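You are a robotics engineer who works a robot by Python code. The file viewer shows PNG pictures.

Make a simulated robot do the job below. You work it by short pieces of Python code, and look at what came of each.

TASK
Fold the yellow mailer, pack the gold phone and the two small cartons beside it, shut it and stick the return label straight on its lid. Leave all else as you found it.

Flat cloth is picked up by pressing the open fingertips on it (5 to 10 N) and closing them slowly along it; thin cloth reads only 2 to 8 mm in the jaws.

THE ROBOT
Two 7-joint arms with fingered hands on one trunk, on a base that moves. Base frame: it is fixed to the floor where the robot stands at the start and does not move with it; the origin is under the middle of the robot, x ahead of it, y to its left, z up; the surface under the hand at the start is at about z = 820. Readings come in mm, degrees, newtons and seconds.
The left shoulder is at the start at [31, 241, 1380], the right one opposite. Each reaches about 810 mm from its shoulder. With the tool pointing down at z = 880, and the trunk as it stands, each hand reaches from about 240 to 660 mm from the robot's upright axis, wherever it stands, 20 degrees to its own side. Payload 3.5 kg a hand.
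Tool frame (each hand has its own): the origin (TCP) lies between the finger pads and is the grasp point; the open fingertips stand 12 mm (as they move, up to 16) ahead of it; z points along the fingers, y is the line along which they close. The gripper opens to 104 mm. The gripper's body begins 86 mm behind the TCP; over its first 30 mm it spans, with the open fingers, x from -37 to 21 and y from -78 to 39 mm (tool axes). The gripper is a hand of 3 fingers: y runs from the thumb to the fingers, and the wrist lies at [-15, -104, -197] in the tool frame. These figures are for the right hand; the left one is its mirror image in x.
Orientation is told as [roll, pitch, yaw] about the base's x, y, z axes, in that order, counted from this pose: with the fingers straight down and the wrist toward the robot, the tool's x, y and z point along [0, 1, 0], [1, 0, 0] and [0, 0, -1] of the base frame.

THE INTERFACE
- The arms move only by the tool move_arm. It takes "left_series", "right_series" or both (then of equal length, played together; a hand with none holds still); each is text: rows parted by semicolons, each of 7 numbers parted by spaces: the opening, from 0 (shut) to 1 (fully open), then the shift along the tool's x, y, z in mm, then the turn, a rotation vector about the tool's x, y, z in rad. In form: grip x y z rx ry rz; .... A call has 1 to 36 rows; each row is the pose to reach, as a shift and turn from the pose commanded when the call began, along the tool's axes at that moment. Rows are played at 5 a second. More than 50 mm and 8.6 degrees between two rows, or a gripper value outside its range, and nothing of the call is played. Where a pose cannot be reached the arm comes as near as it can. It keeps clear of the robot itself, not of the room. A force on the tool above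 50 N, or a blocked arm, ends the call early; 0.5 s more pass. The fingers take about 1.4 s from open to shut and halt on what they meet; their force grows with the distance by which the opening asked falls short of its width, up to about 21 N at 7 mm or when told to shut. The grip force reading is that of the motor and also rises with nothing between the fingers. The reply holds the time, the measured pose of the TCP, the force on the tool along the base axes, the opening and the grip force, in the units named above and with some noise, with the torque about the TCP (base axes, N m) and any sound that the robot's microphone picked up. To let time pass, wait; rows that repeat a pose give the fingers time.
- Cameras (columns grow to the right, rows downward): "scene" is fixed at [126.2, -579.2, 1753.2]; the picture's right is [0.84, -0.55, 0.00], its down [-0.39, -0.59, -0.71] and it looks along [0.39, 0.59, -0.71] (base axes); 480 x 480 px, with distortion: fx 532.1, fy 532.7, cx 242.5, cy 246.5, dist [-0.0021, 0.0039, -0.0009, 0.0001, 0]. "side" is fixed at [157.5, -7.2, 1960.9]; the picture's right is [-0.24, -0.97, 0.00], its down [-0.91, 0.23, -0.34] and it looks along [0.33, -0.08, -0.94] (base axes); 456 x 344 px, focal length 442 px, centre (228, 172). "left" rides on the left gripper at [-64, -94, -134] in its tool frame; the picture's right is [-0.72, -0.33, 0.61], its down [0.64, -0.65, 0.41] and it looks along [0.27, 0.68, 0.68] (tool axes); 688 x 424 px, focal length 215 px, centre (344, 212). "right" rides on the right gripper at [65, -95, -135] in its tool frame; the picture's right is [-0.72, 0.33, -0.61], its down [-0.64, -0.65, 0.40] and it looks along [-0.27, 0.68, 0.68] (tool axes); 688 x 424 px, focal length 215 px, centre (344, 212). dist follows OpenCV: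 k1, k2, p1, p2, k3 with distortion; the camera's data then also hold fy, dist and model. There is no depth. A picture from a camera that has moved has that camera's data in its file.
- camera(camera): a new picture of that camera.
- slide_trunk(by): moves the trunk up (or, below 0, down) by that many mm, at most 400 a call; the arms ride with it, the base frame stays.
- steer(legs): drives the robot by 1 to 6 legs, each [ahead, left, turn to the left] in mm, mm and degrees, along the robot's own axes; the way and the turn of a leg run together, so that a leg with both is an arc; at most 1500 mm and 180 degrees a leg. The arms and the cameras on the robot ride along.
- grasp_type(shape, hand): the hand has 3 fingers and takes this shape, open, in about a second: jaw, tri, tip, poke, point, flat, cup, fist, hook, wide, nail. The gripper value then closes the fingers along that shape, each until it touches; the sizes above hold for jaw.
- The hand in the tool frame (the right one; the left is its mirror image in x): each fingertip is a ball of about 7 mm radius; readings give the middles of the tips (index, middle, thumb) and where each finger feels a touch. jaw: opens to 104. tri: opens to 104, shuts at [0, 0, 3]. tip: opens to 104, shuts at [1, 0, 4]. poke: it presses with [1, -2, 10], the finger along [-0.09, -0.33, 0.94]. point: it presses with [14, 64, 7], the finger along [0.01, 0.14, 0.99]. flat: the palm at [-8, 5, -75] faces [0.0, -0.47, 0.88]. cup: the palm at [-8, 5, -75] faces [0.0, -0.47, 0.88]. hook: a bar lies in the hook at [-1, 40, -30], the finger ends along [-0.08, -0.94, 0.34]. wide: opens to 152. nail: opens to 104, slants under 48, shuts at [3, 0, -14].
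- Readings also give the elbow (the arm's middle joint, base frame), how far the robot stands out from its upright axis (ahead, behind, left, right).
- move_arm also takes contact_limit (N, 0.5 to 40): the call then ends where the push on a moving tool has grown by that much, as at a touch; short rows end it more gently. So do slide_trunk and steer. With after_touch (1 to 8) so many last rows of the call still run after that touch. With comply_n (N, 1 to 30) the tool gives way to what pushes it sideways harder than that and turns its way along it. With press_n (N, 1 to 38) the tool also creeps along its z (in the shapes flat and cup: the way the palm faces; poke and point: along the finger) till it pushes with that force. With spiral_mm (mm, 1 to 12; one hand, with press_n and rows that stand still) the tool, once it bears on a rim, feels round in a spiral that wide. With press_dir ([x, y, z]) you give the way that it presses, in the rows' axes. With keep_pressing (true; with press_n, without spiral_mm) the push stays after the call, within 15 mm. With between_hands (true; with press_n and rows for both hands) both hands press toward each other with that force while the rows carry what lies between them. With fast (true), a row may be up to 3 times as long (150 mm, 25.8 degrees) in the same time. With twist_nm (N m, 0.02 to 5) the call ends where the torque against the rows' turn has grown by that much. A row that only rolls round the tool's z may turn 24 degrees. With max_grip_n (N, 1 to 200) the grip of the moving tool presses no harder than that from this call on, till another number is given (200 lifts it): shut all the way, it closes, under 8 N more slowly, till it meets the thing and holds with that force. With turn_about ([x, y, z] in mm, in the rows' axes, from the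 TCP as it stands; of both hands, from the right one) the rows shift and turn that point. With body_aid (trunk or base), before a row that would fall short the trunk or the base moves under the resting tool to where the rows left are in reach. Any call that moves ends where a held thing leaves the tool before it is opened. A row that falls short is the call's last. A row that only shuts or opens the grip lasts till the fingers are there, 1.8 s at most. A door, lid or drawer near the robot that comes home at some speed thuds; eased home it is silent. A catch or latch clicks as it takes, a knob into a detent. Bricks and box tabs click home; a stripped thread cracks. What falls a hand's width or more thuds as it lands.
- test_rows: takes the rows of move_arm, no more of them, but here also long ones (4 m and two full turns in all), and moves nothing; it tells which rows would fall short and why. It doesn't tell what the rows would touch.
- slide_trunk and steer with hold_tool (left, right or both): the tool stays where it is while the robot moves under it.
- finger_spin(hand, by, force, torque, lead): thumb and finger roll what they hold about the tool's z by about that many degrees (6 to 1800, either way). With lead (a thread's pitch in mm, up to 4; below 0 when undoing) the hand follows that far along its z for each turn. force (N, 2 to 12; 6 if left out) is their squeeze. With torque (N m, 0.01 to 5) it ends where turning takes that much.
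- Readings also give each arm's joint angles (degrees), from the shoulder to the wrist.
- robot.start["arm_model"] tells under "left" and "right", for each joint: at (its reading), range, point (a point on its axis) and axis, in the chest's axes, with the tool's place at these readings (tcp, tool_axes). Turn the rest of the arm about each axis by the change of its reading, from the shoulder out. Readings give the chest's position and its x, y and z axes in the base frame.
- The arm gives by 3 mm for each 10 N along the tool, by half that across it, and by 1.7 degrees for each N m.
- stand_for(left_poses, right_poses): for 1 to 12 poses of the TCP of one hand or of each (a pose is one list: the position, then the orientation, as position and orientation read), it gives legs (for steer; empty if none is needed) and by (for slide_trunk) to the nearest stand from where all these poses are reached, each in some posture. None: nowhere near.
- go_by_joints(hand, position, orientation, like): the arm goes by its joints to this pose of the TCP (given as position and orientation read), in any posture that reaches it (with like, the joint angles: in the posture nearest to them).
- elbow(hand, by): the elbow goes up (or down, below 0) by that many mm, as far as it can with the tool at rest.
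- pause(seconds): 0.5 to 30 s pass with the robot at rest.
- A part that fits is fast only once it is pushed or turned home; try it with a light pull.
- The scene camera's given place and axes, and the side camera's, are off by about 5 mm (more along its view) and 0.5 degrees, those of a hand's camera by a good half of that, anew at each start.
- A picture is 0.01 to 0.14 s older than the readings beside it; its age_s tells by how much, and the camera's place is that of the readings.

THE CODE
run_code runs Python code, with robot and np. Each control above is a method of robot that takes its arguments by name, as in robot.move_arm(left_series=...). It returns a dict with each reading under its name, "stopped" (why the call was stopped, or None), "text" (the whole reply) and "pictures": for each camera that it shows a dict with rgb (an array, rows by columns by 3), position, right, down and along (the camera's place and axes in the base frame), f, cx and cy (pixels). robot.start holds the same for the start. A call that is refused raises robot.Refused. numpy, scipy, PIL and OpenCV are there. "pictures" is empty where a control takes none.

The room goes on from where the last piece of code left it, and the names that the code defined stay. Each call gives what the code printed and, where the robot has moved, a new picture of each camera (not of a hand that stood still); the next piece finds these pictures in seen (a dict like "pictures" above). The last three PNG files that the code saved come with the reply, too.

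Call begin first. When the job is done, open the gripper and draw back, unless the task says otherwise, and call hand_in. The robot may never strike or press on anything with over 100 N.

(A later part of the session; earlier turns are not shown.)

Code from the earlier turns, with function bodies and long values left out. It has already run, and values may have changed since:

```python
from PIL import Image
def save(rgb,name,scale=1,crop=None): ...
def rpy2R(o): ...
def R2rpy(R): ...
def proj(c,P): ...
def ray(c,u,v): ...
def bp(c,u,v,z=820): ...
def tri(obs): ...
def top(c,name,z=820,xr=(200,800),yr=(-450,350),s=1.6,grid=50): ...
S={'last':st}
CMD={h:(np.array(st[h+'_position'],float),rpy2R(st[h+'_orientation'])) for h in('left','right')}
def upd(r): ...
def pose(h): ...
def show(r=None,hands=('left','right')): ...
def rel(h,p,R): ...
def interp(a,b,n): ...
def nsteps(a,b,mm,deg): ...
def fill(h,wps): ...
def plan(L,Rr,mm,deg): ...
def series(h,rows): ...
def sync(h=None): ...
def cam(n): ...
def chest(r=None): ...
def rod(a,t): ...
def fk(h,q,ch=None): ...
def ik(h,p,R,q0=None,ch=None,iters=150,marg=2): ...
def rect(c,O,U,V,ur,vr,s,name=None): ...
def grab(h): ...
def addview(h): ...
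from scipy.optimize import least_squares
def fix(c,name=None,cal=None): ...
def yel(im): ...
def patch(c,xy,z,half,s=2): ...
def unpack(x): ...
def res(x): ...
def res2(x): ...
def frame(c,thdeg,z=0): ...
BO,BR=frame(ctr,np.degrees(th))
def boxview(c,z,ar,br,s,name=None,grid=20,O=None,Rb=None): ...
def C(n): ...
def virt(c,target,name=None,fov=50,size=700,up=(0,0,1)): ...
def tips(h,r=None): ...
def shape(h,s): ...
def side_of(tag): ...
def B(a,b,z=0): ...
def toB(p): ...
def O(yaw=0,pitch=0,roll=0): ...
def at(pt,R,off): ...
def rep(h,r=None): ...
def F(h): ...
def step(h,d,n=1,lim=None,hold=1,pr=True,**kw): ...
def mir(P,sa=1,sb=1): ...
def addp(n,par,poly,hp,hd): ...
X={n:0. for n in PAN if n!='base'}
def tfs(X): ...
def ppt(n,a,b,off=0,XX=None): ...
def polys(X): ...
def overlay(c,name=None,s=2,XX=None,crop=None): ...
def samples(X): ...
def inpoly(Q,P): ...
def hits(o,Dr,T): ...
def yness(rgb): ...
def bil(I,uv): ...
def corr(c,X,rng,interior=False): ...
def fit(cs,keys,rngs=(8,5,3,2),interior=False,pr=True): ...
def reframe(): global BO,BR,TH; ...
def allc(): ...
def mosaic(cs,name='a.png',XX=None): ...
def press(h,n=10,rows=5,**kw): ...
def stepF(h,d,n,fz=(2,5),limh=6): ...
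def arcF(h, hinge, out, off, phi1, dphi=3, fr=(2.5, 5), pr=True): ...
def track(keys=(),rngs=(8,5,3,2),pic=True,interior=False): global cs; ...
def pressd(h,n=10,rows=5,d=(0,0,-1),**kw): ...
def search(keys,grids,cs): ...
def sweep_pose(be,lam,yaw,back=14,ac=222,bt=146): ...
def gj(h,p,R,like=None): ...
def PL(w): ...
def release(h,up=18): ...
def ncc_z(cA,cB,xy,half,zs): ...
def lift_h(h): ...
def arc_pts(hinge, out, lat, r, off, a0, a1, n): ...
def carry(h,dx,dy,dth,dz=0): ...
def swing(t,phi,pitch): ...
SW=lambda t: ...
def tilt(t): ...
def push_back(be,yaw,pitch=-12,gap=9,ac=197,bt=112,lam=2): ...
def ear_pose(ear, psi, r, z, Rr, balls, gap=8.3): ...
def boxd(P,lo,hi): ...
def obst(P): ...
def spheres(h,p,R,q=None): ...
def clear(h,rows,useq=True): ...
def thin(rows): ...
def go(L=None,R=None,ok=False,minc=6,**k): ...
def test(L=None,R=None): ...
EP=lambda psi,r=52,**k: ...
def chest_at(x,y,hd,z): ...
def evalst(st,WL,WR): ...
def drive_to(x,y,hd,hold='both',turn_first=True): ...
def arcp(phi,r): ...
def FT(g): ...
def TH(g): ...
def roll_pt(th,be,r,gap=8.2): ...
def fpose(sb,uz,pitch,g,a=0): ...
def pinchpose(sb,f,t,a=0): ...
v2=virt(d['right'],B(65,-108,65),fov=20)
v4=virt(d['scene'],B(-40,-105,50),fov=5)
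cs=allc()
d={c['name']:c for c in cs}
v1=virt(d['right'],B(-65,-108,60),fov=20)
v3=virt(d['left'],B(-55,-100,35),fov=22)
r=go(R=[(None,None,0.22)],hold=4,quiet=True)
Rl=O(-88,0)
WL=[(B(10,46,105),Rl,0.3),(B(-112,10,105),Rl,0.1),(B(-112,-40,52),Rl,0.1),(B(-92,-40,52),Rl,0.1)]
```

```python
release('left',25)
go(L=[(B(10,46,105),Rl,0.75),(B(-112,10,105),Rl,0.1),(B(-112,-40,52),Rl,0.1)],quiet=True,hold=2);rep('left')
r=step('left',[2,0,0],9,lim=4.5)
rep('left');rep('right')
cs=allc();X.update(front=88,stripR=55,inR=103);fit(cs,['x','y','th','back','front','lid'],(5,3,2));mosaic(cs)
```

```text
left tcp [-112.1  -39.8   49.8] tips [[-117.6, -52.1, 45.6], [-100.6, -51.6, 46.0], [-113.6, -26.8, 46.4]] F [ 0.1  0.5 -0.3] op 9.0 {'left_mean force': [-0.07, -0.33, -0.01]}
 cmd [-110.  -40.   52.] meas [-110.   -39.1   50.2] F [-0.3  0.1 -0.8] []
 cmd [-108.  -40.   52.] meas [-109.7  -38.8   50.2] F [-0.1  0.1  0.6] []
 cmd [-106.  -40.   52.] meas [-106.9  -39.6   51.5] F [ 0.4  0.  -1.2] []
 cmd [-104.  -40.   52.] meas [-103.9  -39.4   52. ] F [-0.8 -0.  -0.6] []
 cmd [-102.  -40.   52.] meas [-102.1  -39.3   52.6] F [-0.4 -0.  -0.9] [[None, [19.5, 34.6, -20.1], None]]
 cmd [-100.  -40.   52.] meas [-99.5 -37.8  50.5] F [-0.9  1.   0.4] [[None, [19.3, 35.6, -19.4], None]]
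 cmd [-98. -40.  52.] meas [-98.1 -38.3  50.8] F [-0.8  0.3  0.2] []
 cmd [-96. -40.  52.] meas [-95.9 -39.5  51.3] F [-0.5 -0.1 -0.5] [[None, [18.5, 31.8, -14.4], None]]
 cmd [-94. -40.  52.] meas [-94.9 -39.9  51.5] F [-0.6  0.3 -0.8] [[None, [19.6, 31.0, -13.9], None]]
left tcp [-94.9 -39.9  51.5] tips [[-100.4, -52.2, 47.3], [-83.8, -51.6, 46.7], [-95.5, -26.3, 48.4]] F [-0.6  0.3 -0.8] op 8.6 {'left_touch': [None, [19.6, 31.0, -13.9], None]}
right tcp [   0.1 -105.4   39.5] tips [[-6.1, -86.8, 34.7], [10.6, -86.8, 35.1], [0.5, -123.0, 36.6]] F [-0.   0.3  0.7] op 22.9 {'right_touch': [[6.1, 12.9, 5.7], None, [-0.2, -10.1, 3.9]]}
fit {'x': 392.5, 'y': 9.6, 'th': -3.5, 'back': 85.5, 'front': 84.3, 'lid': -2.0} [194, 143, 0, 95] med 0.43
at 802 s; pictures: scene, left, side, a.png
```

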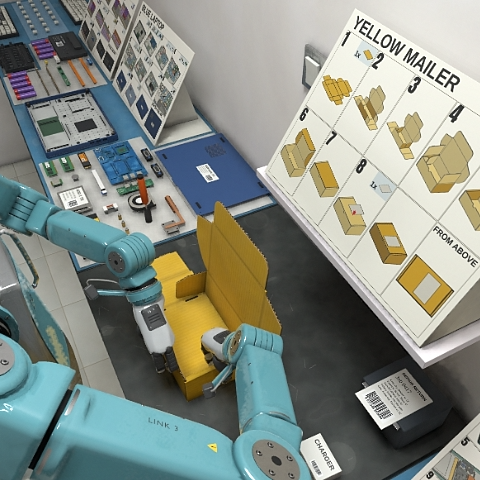

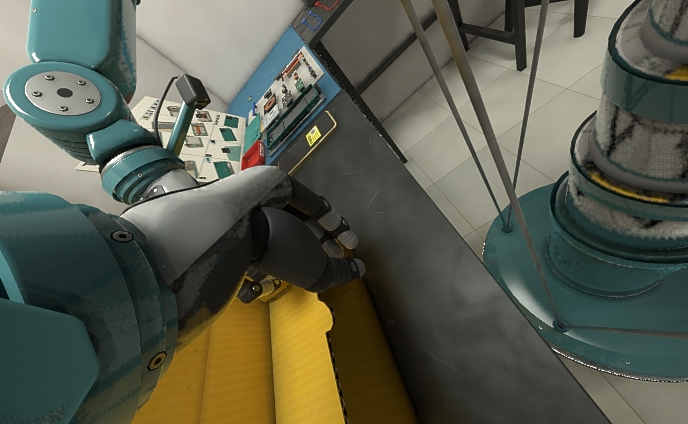

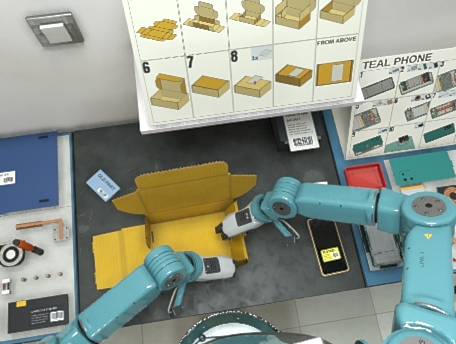

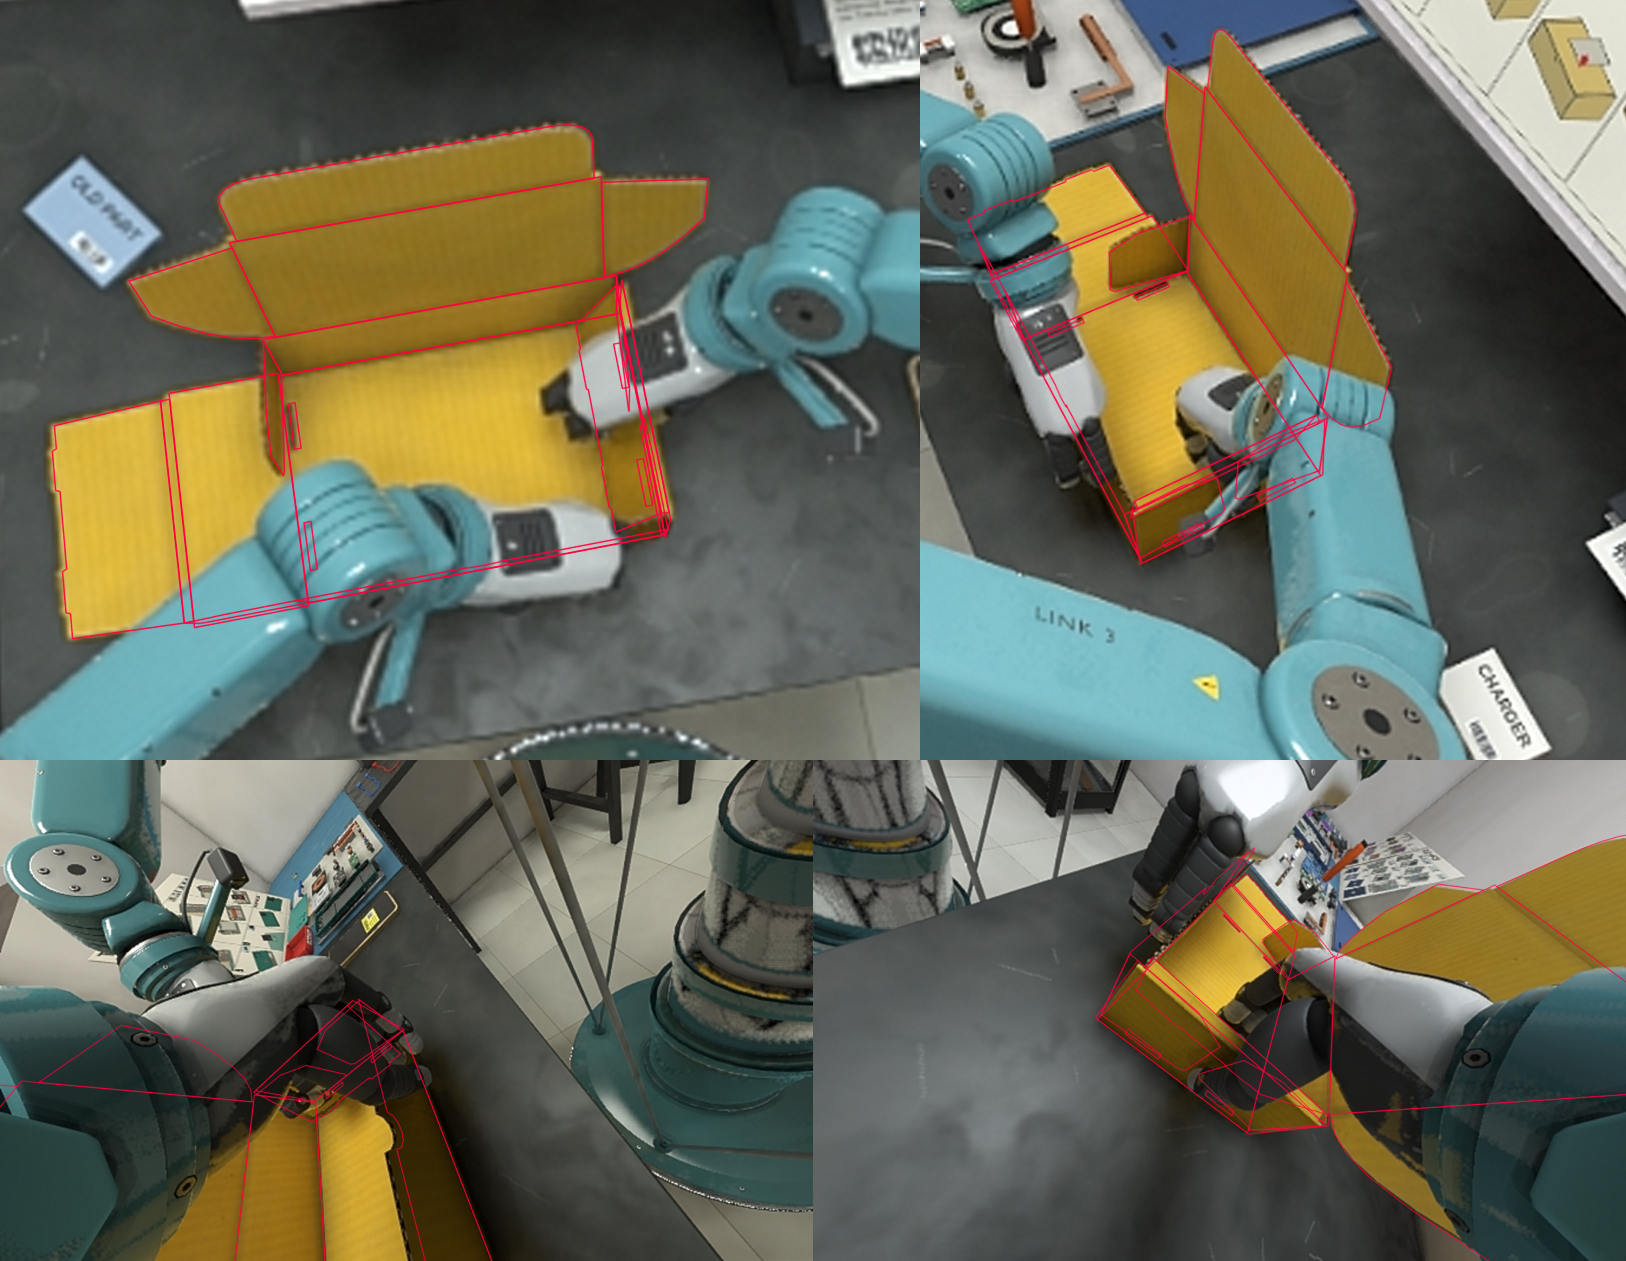

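```python
X['front']=88.5
r=step('left',[1.5,0,0],1)
for g,db,dz in[(0.16,-1.5,-1),(0.11,-1.5,-1),(0.05,-1.5,-0.5),(0.0,-1,0)]:
    r=go(R=[(CMD['right'][0]+BR@[0,db,dz],None,g)],hold=3,quiet=True);rep('right');print(r['right_finger_force'])
cs=allc();d={c['name']:c for c in cs}
v1=virt(d['right'],B(-65,-108,60),fov=20);v2=virt(d['right'],B(65,-108,65),fov=20);v3=virt(d['side'],B(0,-100,35),fov=10)
Image.fromarray(np.hstack([v1['rgb'],v2['rgb'],v3['rgb']])).save('a.png')
```

```text
cmd [-92.5 -40.   52. ] meas [-93.1 -38.7  50.5] F [ 0.1 -0.5 -0.1] [[None, [18.9, 31.8, -14.0], None]]
right tcp [   0.6 -106.5   37.6] tips [[-6.0, -93.0, 33.2], [11.2, -91.4, 35.2], [1.2, -119.8, 34.7]] F [ 0.2 -0.2 -0.1] op 14.7 {'right_mean force': [0.07, 0.15, 0.09], 'right_touch': [[6.0, 8.6, 5.6], [-10.8, 8.4, 3.3], [-0.3, -6.8, 3.3]]}
1.2
right tcp [  -2.1 -107.9   37.4] tips [[-8.7, -96.0, 33.9], [9.1, -96.1, 34.3], [-1.8, -117.7, 35.3]] F [-0.1  1.4  0.6] op 10.3 {'right_mean force': [0.28, 0.24, 0.05], 'right_touch': [[6.4, 6.7, 4.0], [-11.1, 5.8, 2.6], [0.5, -3.6, 2.2]]}
2.0
  !! right off by 3.3 mm 0.3 deg [-2.7  1.8  0.9]
right tcp [  -2.8 -109.    37.3] tips [[-8.9, -97.9, 34.3], [7.6, -98.7, 34.5], [-2.4, -117.2, 35.0]] F [1.6 0.4 0. ] op 9.0 {'right_mean force': [0.99, 0.43, 0.11], 'right_touch': [[6.7, 5.7, 2.5], [-9.5, 5.8, 2.6], [-0.2, -2.7, 1.6]]}
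12.4
right tcp [  -1.6 -111.1   36.7] tips [[-4.8, -101.5, 34.1], [8.7, -100.9, 33.3], [-1.2, -119.3, 34.4]] F [-0.3  0.1  0.2] op 8.5 {'right_mean force': [0.0, 0.0, 0.35], 'right_touch': [[5.5, 6.6, 2.8], [-11.4, 5.5, 3.0], [-0.4, -3.0, 1.9]]}
20.6
at 808 s; pictures: scene, right, side
```

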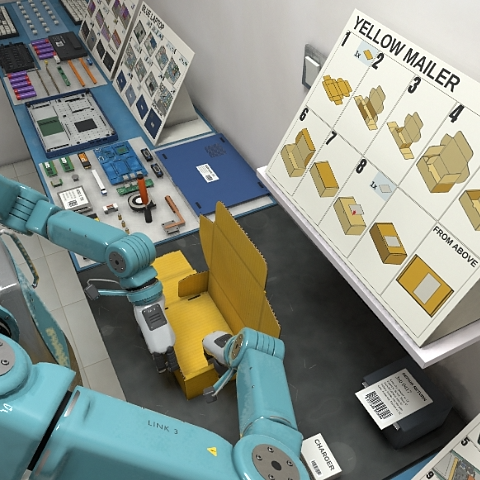

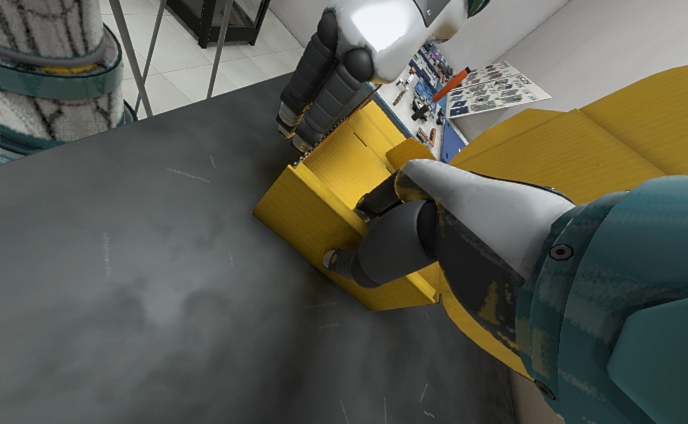

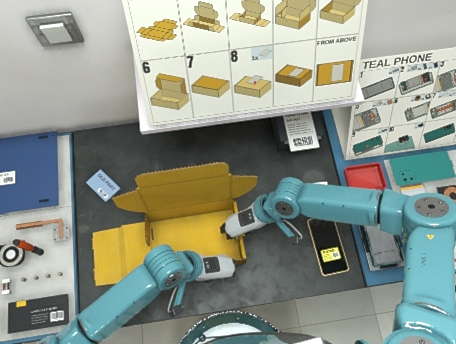

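```python
print(r['text'])
cs=allc();d={c['name']:c for c in cs}
X.update(front=90,stripR=85,inR=90);fit(cs,['x','y','th','back','lid'],(5,3,2))
v1=virt(d['right'],B(-65,-108,60),fov=20);v2=virt(d['right'],B(65,-108,65),fov=20);v3=virt(d['side'],B(0,-100,35),fov=10);v4=virt(d['scene'],B(-20,-100,35),fov=10)
Image.fromarray(np.vstack([np.hstack([v1['rgb'],v2['rgb']]),np.hstack([v3['rgb'],v4['rgb']])])).save('a.png')
```

```text
time_s: 808.3
left_position: [293.7, -24.1, 870.9]
left_orientation: [0.3, 0.3, -90.6]
left_contact_force: [-0.1, 0.1, 0.8]
left_mean force: [-0.32, 0.03, -0.26]
left_ft_torque: [0.0, -0.03, -0.03]
left_opening: 8.5
left_finger_force: 0.0
left_shape: jaw
left_fingertips: [[-6.0, 12.1, 4.1], [10.6, 12.2, 4.8], [-0.1, -13.6, 3.2]]
left_touch: [-, [18.9, 34.3, -16.5], -]
left_joint angles: [28.1, 21.3, -63.3, 105.7, 48.3, -64.3, -28.4]
left_elbow: [175.8, 326.2, 1057.2]
right_position: [381.1, -101.2, 857.2]
right_orientation: [0.0, 0.0, 87.2]
right_contact_force: [-0.3, 0.1, 0.2]
right_mean force: [0.0, 0.0, 0.35]
right_ft_torque: [0.03, 0.03, 0.02]
right_opening: 8.5
right_finger_force: 20.6
right_shape: jaw
right_fingertips: [[3.2, 9.6, 2.6], [-10.3, 10.2, 3.4], [-0.4, -8.2, 2.3]]
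right_touch: [[5.5, 6.6, 2.8], [-11.4, 5.5, 3.0], [-0.4, -3.0, 1.9]]
right_joint angles: [58.9, 40.5, -93.8, 94.7, 86.4, -36.3, -43.0]
right_elbow: [246.7, -415.3, 1174.4]
right joints allow a turn about the tool's z of: [140.0, -160.0]
trunk travel left (down, up): [-411.0, 343.0]
robot x, y, heading: [5.3, 3.8, -0.2]
stands out: [441.0, 240.0, 393.0, 481.0]
chest position: [23.0, -0.9, 1317.0]
chest axes: [[0.9984, -0.0003, -0.0559], [0.0003, 1.0, 0.0], [0.0559, 0.0, 0.9984]]
fit {'x': 397.1, 'y': 10.5, 'th': -4.8, 'back': 86.3, 'lid': -1.7} [178, 147, 0, 104] med 0.4
at 808 s; pictures: a.png
```

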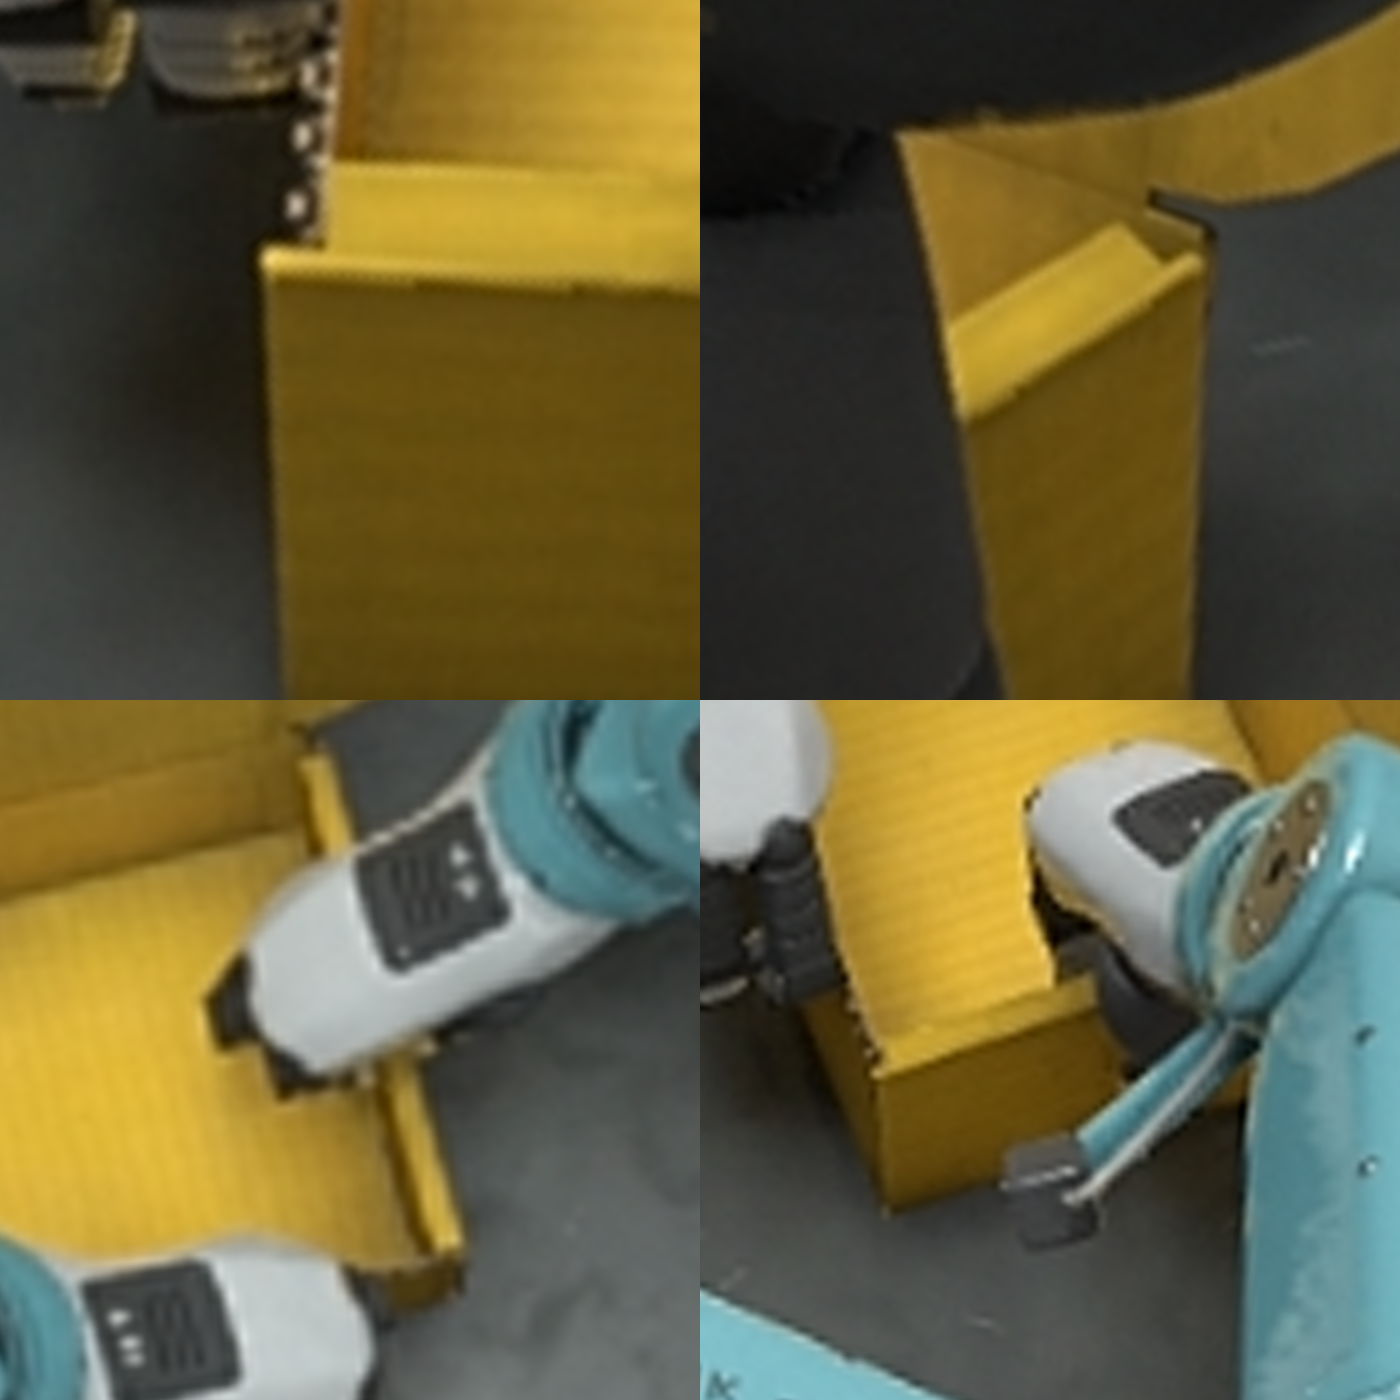

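```python
reframe()
go(L=[(CMD['left'][0]+BR@[-10,0,0],),(B(-112,0,110),O(-88,0),0.75),(B(10,46,110),O(-85,0),0.75),(B(10,46,25),O(-85,0),0.75)],quiet=True,hold=2)
cs=allc();d={c['name']:c for c in cs}
fit(cs,['x','y','th','back','lid','front'],(5,3,2));mosaic(cs)
v3=virt(d['left'],B(-40,-105,25),'b.png',fov=22)
rep('right')
```

```text
fit {'x': 395.9, 'y': 10.1, 'th': -5.0, 'back': 85.8, 'lid': -1.4, 'front': 91.3} [215, 206, 111, 102] med 0.41
right tcp [  -6.4 -112.5   36.8] tips [[-9.9, -103.0, 34.2], [3.6, -102.0, 33.4], [-4.9, -121.1, 34.6]] F [-0.1  0.9  0.9] op 7.6 {'right_mean force': [-0.28, 0.12, 0.19], 'right_touch': [[4.4, 5.6, 2.7], [-11.1, 5.9, 2.9], [-0.8, -3.3, 2.5]]}
at 811 s; pictures: scene, left, side, a.png, b.png
```

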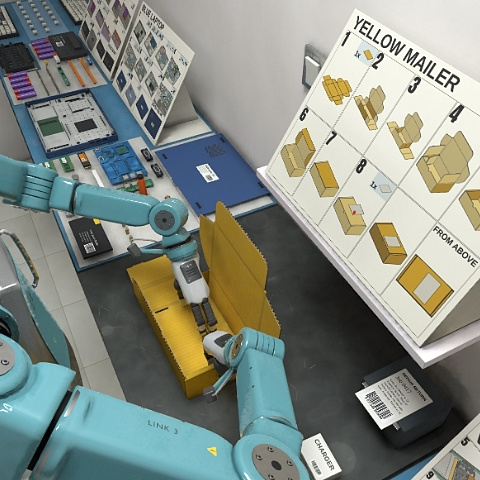

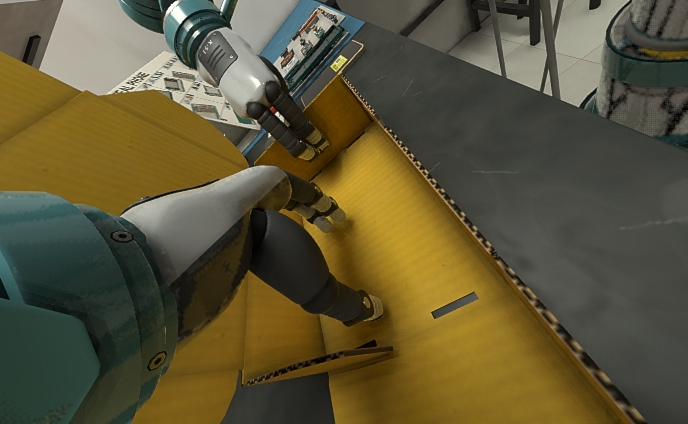

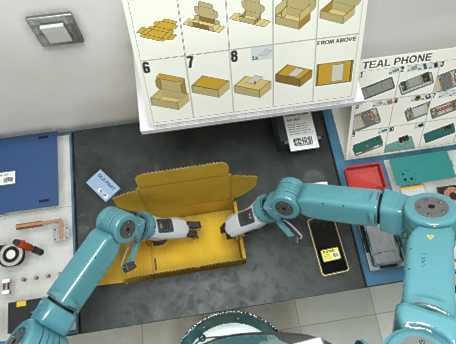

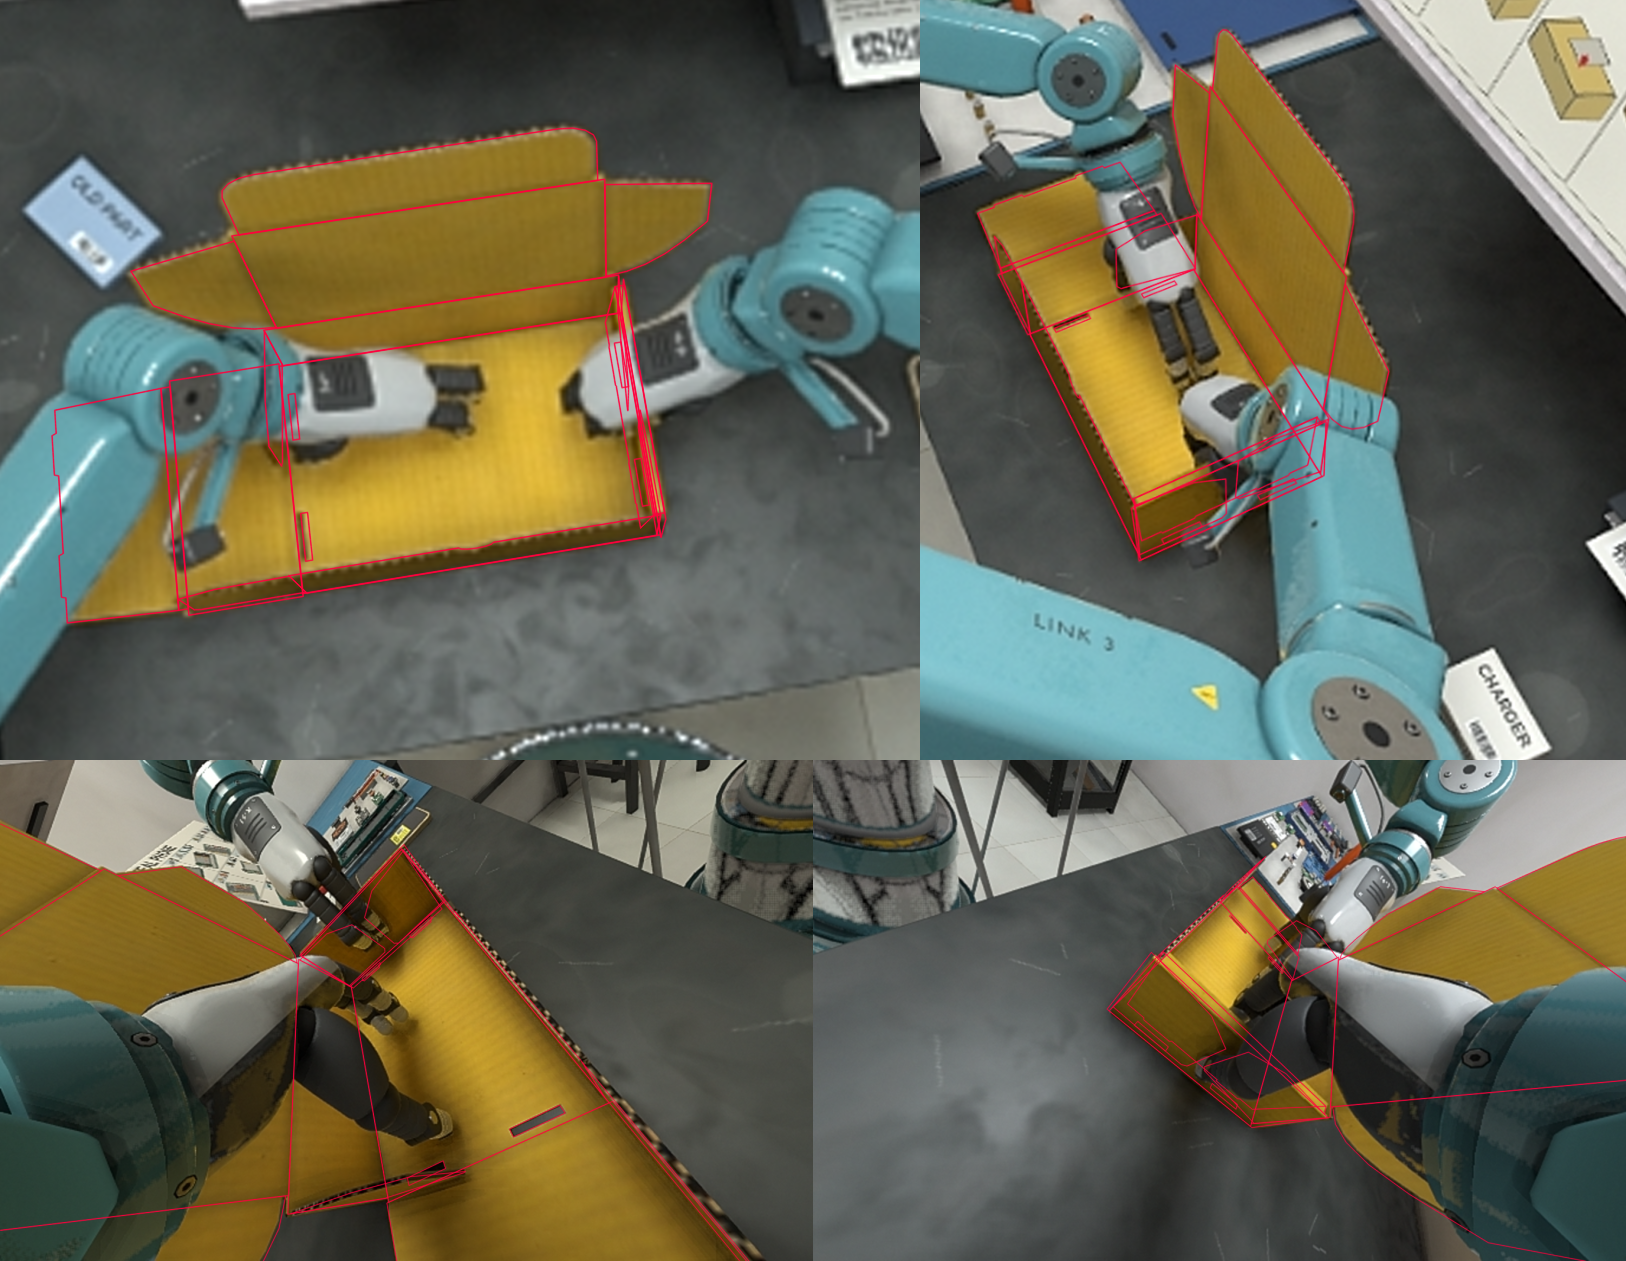

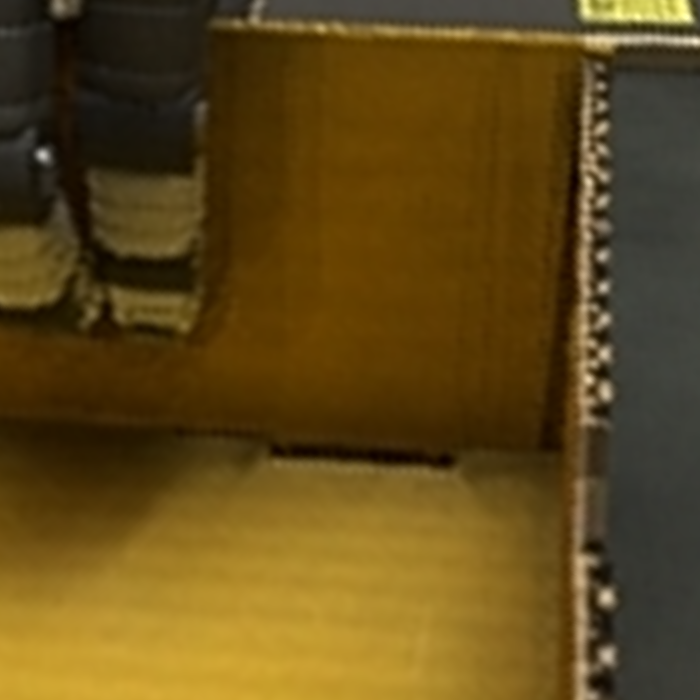

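```python
reframe()
go(L=[(B(10,46,15),O(-85,0),0.75)],quiet=True,hold=1);press('left',12,6)
print(S['last']['text'].split('\n')[-3:])
r=go(R=[(CMD['right'][0]+BR@[0,2.5,0],None,0.17)],hold=4,quiet=True);rep('right');print(r['right_finger_force'])
cs=allc();d={c['name']:c for c in cs}
v3=virt(d['left'],B(-40,-105,25),'b.png',fov=22)
```

```text
left tcp [10.3 45.5 13.5] tips [[9.0, -1.2, 11.3], [25.1, 1.2, 10.0], [7.2, 92.5, 8.4]] F [-2.2 -0.1 13.4] op 79.4 {'left_mean force': [-1.3, 0.33, 10.8], 'left_touch': [None, [8.9, 44.1, 12.0], [-2.9, -52.7, 11.3]]}
['stands out: [473.0, 240.0, 412.0, 481.0]', 'chest position: [22.0, -1.4, 1316.8]', 'chest axes: [[0.9985, -0.0002, -0.0552], [0.0002, 1.0, 0.0], [0.0552, -0.0001, 0.9985]]']
right tcp [  -4.2 -111.1   38. ] tips [[-8.6, -96.5, 35.1], [7.2, -96.2, 35.1], [-2.1, -123.6, 36.1]] F [-0.1  1.1  0.7] op 18.4 {'right_mean force': [0.14, 0.06, 0.69], 'right_touch': [[4.0, 8.4, 3.9], [-10.8, 8.8, 3.6], [-0.5, -7.2, 2.8]]}
0.1
at 816 s; pictures: scene, right, left, side, b.png
```

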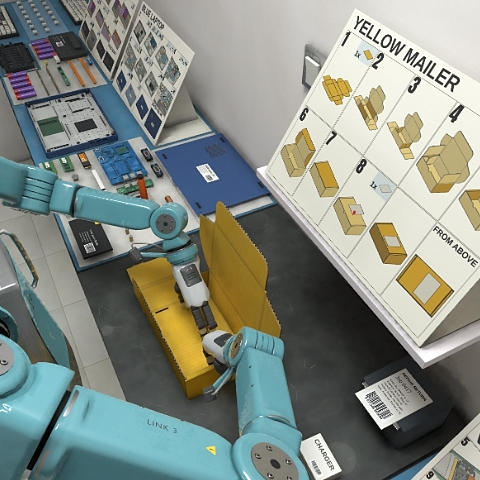

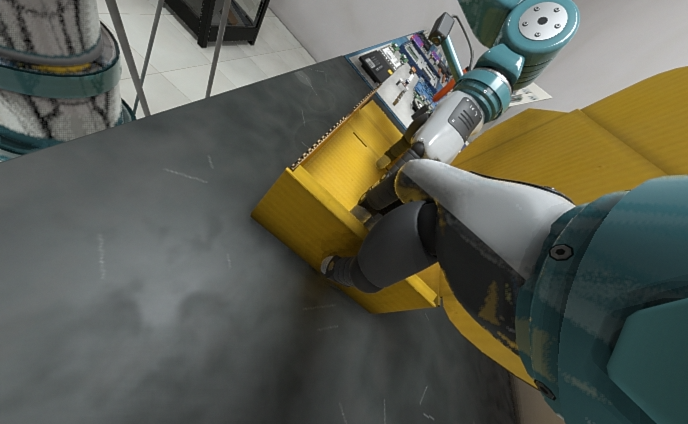

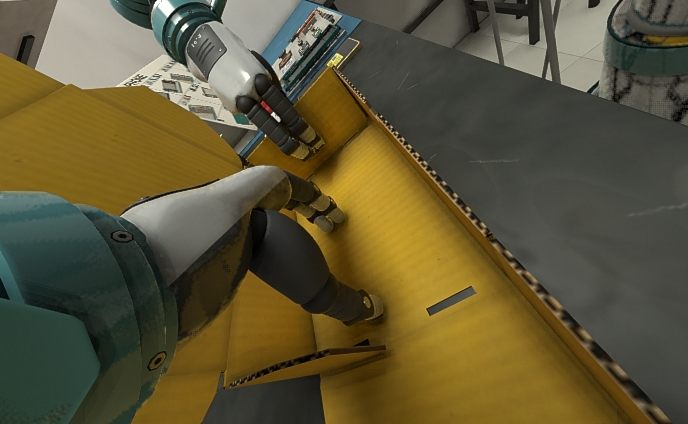

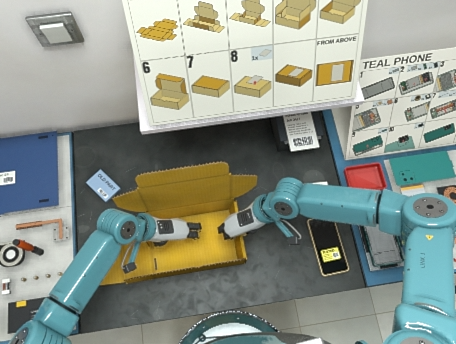

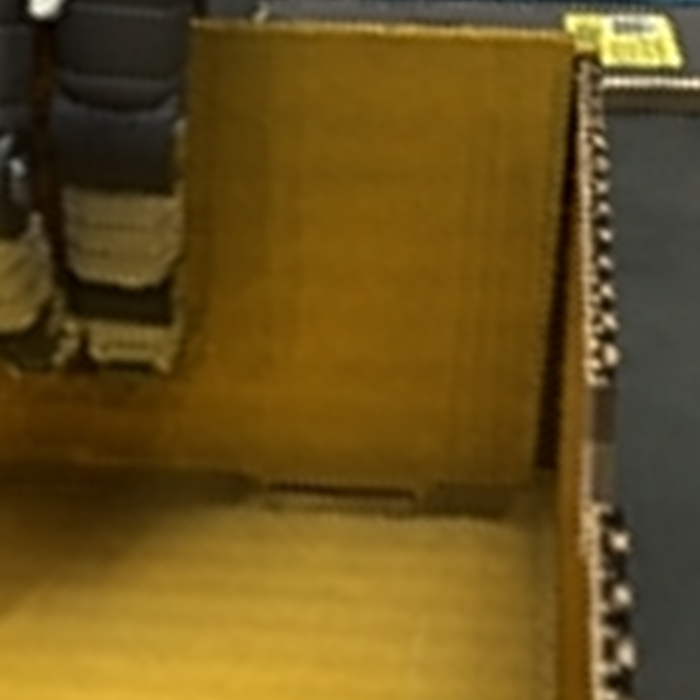

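```python
fit(cs,['x','y','th','back','lid','front'],(3,2))
obs=[((-72,-192.5,-1),(575,36)),((-68.5,-262,-1),(535,485)),((-52,-264.7,-1),(415,500)),((-26,-264.7,-1),(268,494))]
def res(v):
    XX=dict(X);XX.update(stripR=v[0],inR=v[1]);return np.concatenate([proj(v3,ppt('inR',*p,XX)[None])[0]-q for p,q in obs])
s=least_squares(res,[70,90]);print(s.x,np.round(s.fun))
X.update(stripR=s.x[0],inR=s.x[1])
print([np.round(toB(ppt('inR',*p)),1) for p,q in obs])
v4=virt(d['right'],B(60,-110,66),fov=16);v5=virt(d['right'],B(-65,-110,66),fov=12)
Image.fromarray(np.hstack([overlay(v3,s=1),overlay(v4,s=1)])).save('a.png')
```

```text
fit {'x': 396.2, 'y': 10.3, 'th': -4.7, 'back': 85.9, 'lid': -1.6, 'front': 90.9} [218, 207, 100, 113] med 0.4
[79.2 94.5] [ -4.   4. -11.   2.   2.  -3. -16.  -5.]
[array([ -71. , -107.8,   74.2]), array([ -67.6, -100.1,    5.2]), array([-51.1, -99.7,   2.5]), array([-25.1, -99.6,   2.5])]
at 816 s; pictures: a.png
```

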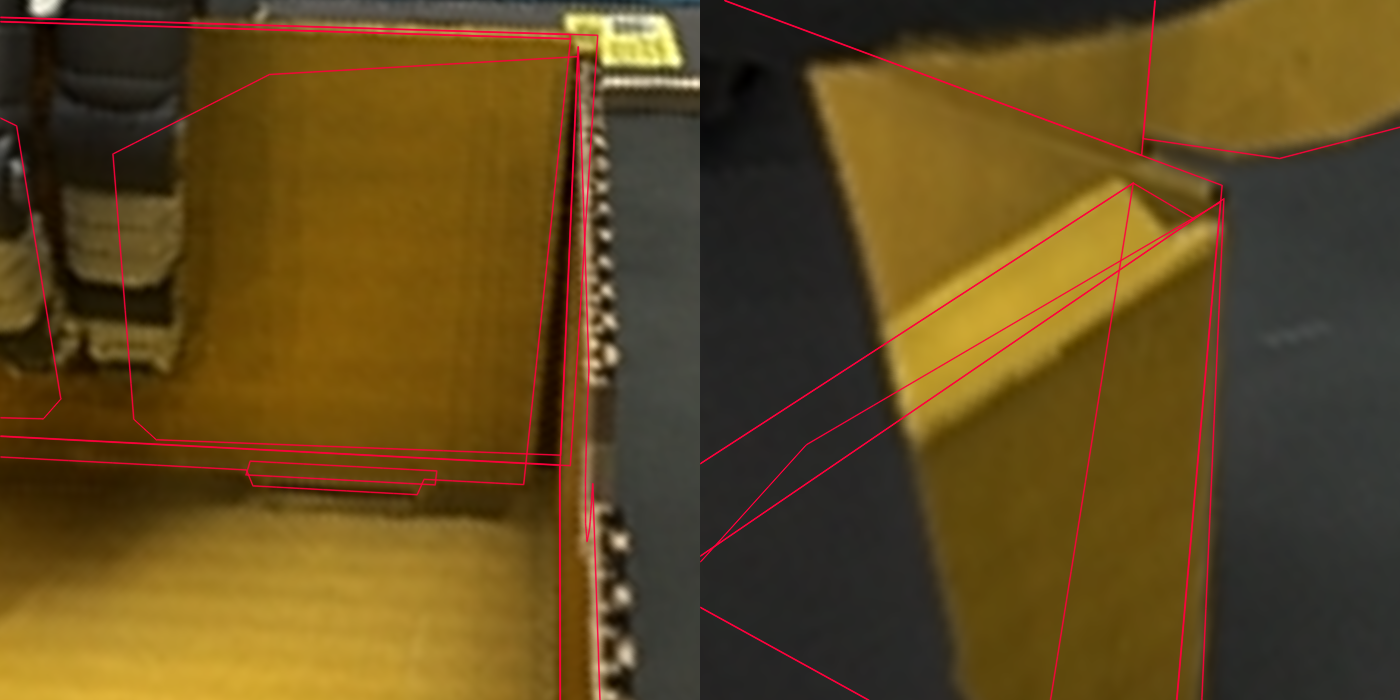

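```python
reframe()
def goT(**k):
    r=go(**k)
    ex=[l for l in r['text'].split('\n') if 'joints allow' not in l and not any(l.startswith(k) for k in('time_s','left_','right_','trunk travel','robot x','stands out','chest'))]
    if ex: print('  >>',ex)
    return r
p,R=CMD['right'];print(toB(p))
r=goT(R=[(p+BR@[0,-1.5,0],None,0.08)],hold=2,quiet=True);rep('right');print(r['right_finger_force'])
p,R=CMD['right'];th0=p+R@TH(0.08)
for pt,g,dz in[(3,0.04,-0.5),(6,0.0,-1),(9,0,-1.5),(12,0,-2.5)]:
    Rr=O(92,pt);r=goT(R=[(at(th0+[0,0,dz],Rr,TH(0.08)),Rr,g)],hold=2,quiet=True);rep('right');print(r['right_finger_force'],r['right_opening'])
cs=allc();d={c['name']:c for c in cs}
v3=virt(d['left'],B(-40,-105,25),'b.png',fov=22)
```

```text
[  -4.4 -110.3   36.4]
right tcp [  -5.5 -114.    35.8] tips [[-11.9, -103.1, 32.7], [5.0, -101.1, 33.2], [-5.5, -121.5, 35.1]] F [ 0.9 -3.  -0.9] op 12.1 {'right_mean force': [0.86, -2.5, -0.08], 'right_touch': [[6.3, 6.6, 3.1], [-10.9, 5.9, 2.6], [0.1, -1.6, 0.5]]}
15.5
Traceback (most recent call last):
  File "code107", line 9, in <module>
    p,R=CMD['right'];th0=p+R@TH(0.08)
                             ~~^^^^^^
TypeError: 'float' object is not callable
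at 817 s; pictures: scene, right, side
```

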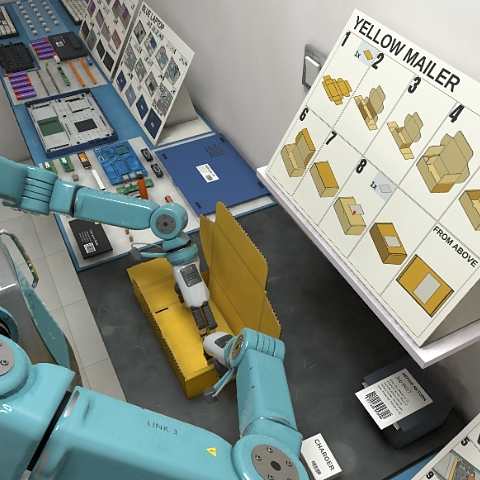

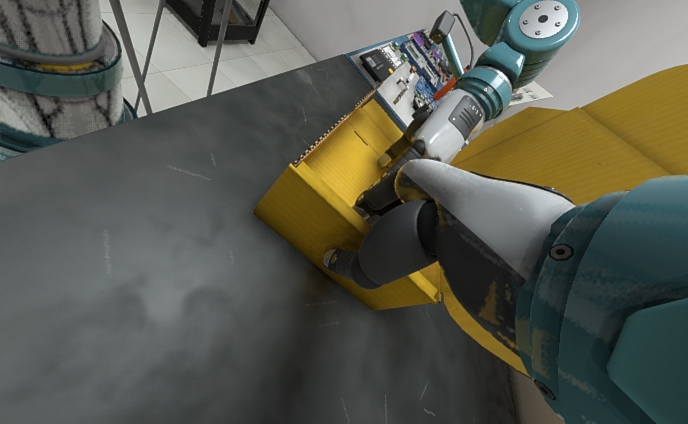

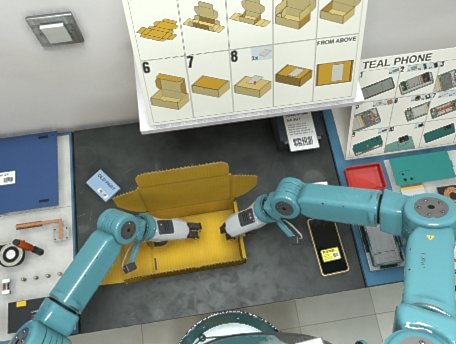

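```python
def THB(g): return np.array([0,-8-52*g,2.5])
p,R=CMD['right'];th0=p+R@THB(0.08)+BR@[0,-1.5,0]
for pt,g,dz in[(3,0.04,-0.5),(6,0.0,-1),(9,0,-1.5),(12,0,-2.5)]:
    Rr=O(91.5,pt);r=goT(R=[(at(th0+[0,0,dz],Rr,THB(0.08)),Rr,g)],hold=2,quiet=True);rep('right');print(r['right_finger_force'],r['right_opening'],r['right_ft_torque'])
cs=allc();d={c['name']:c for c in cs}
v3=virt(d['left'],B(-40,-105,25),'b.png',fov=22)
```

```text
right tcp [  -5.8 -113.8   36.1] tips [[-11.2, -102.9, 32.2], [4.8, -101.7, 32.5], [-5.7, -121.3, 35.8]] F [-0.3 -0.8 -0.1] op 10.4 {'right_mean force': [-0.18, -0.84, 0.1], 'right_touch': [[5.5, 7.1, 3.5], [-11.1, 6.1, 3.0], [0.3, -2.9, 1.0]]}
19.0 10.4 [0.04, 0.02, -0.03]
right tcp [  -5.9 -112.7   35.7] tips [[-11.3, -102.0, 31.4], [4.8, -101.5, 32.6], [-5.8, -120.8, 34.1]] F [-0.5 -2.2  4. ] op 9.3 {'right_mean force': [-1.01, -1.97, 4.2], 'right_touch': [[4.9, 6.2, 3.1], [-10.8, 6.3, 3.9], [-0.7, -2.7, 1.8]]}
20.7 9.3 [0.03, 0.0, 0.0]
right tcp [  -5.8 -112.2   35.5] tips [[-11.1, -102.5, 30.3], [4.9, -101.2, 31.7], [-5.8, -120.3, 34.4]] F [-1.5 -2.8  7.7] op 9.3 {'right_mean force': [-1.11, -2.09, 6.11], 'right_touch': [[5.1, 6.4, 3.1], [-11.6, 6.1, 3.5], [0.8, -4.5, 1.4]]}
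20.8 9.3 [0.07, 0.0, 0.02]
  !! right off by 4.6 mm 0.7 deg [-1.6  2.3  3.7]
right tcp [  -6.1 -110.9   35.1] tips [[-11.5, -101.7, 31.5], [4.1, -101.0, 31.3], [-5.4, -120.4, 35.5]] F [-2.2 -3.3  9.8] op 9.6 {'right_mean force': [-1.87, -3.15, 10.23], 'right_touch': [[4.2, 5.8, 2.2], [-11.1, 5.0, 2.4], [-0.7, -4.4, 0.8]]}
20.7 9.6 [0.07, 0.0, -0.01]
at 821 s; pictures: scene, right, side, b.png
```

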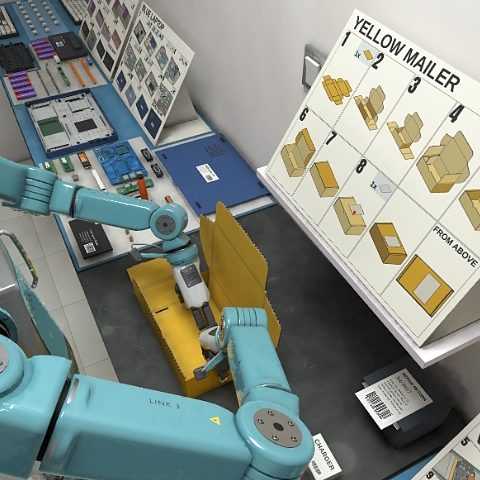

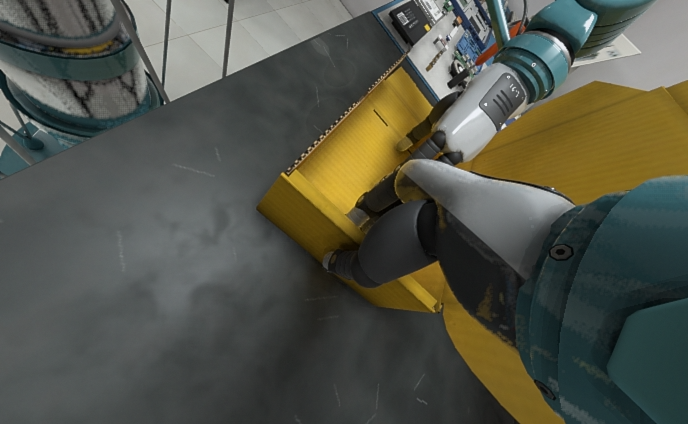

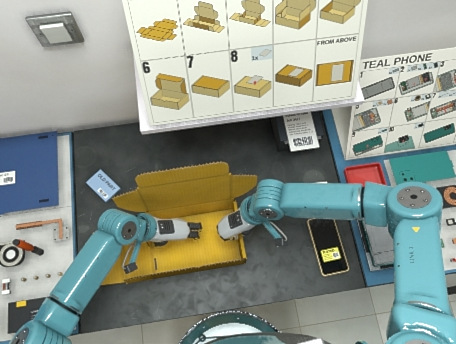

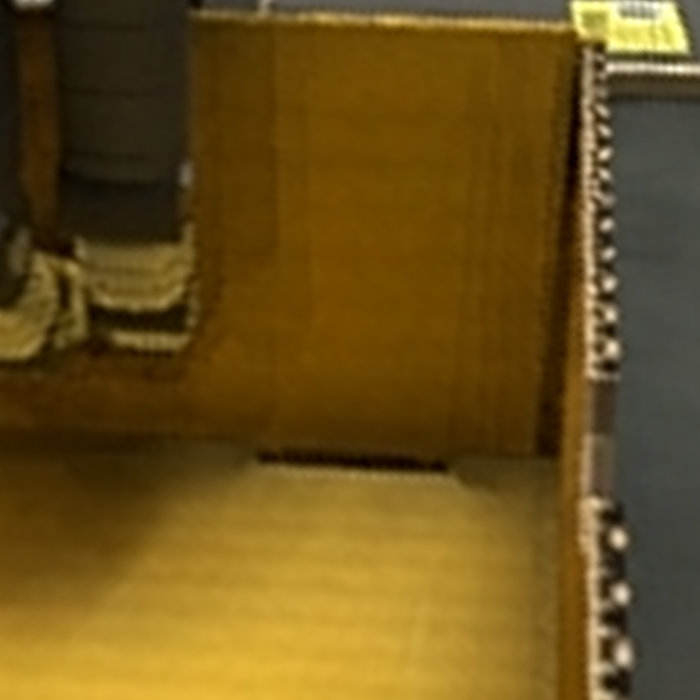

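```python
def avgc(name,n=6):
    ims=[]
    for i in range(n):
        c=C(name);ims.append(c['rgb'].astype(float)/c['rgb'].mean())
    c=dict(c);c['rgb']=np.clip(np.mean(ims,0)*c['rgb'].mean(),0,255).astype(np.uint8);return c
def enh(im,lo=1,hi=99):
    g=im.astype(float)@[0.5,0.45,0.05];a,b=np.percentile(g,[lo,hi]);g=np.clip((g-a)/(b-a),0,1)**0.7*255;return np.dstack([g]*3).astype(np.uint8)
cl=avgc('left')
v3=virt(cl,B(-45,-106,8),fov=13,size=700);v3b=dict(v3);v3b['rgb']=enh(v3['rgb'])
X.update(stripR=80,inR=99)
Image.fromarray(np.hstack([v3b['rgb'],overlay(v3b,s=1)])).save('a.png')
print(toB(cl['position']))
```

```text
[-66.1 137.3 149.3]
at 821 s; pictures: a.png
```

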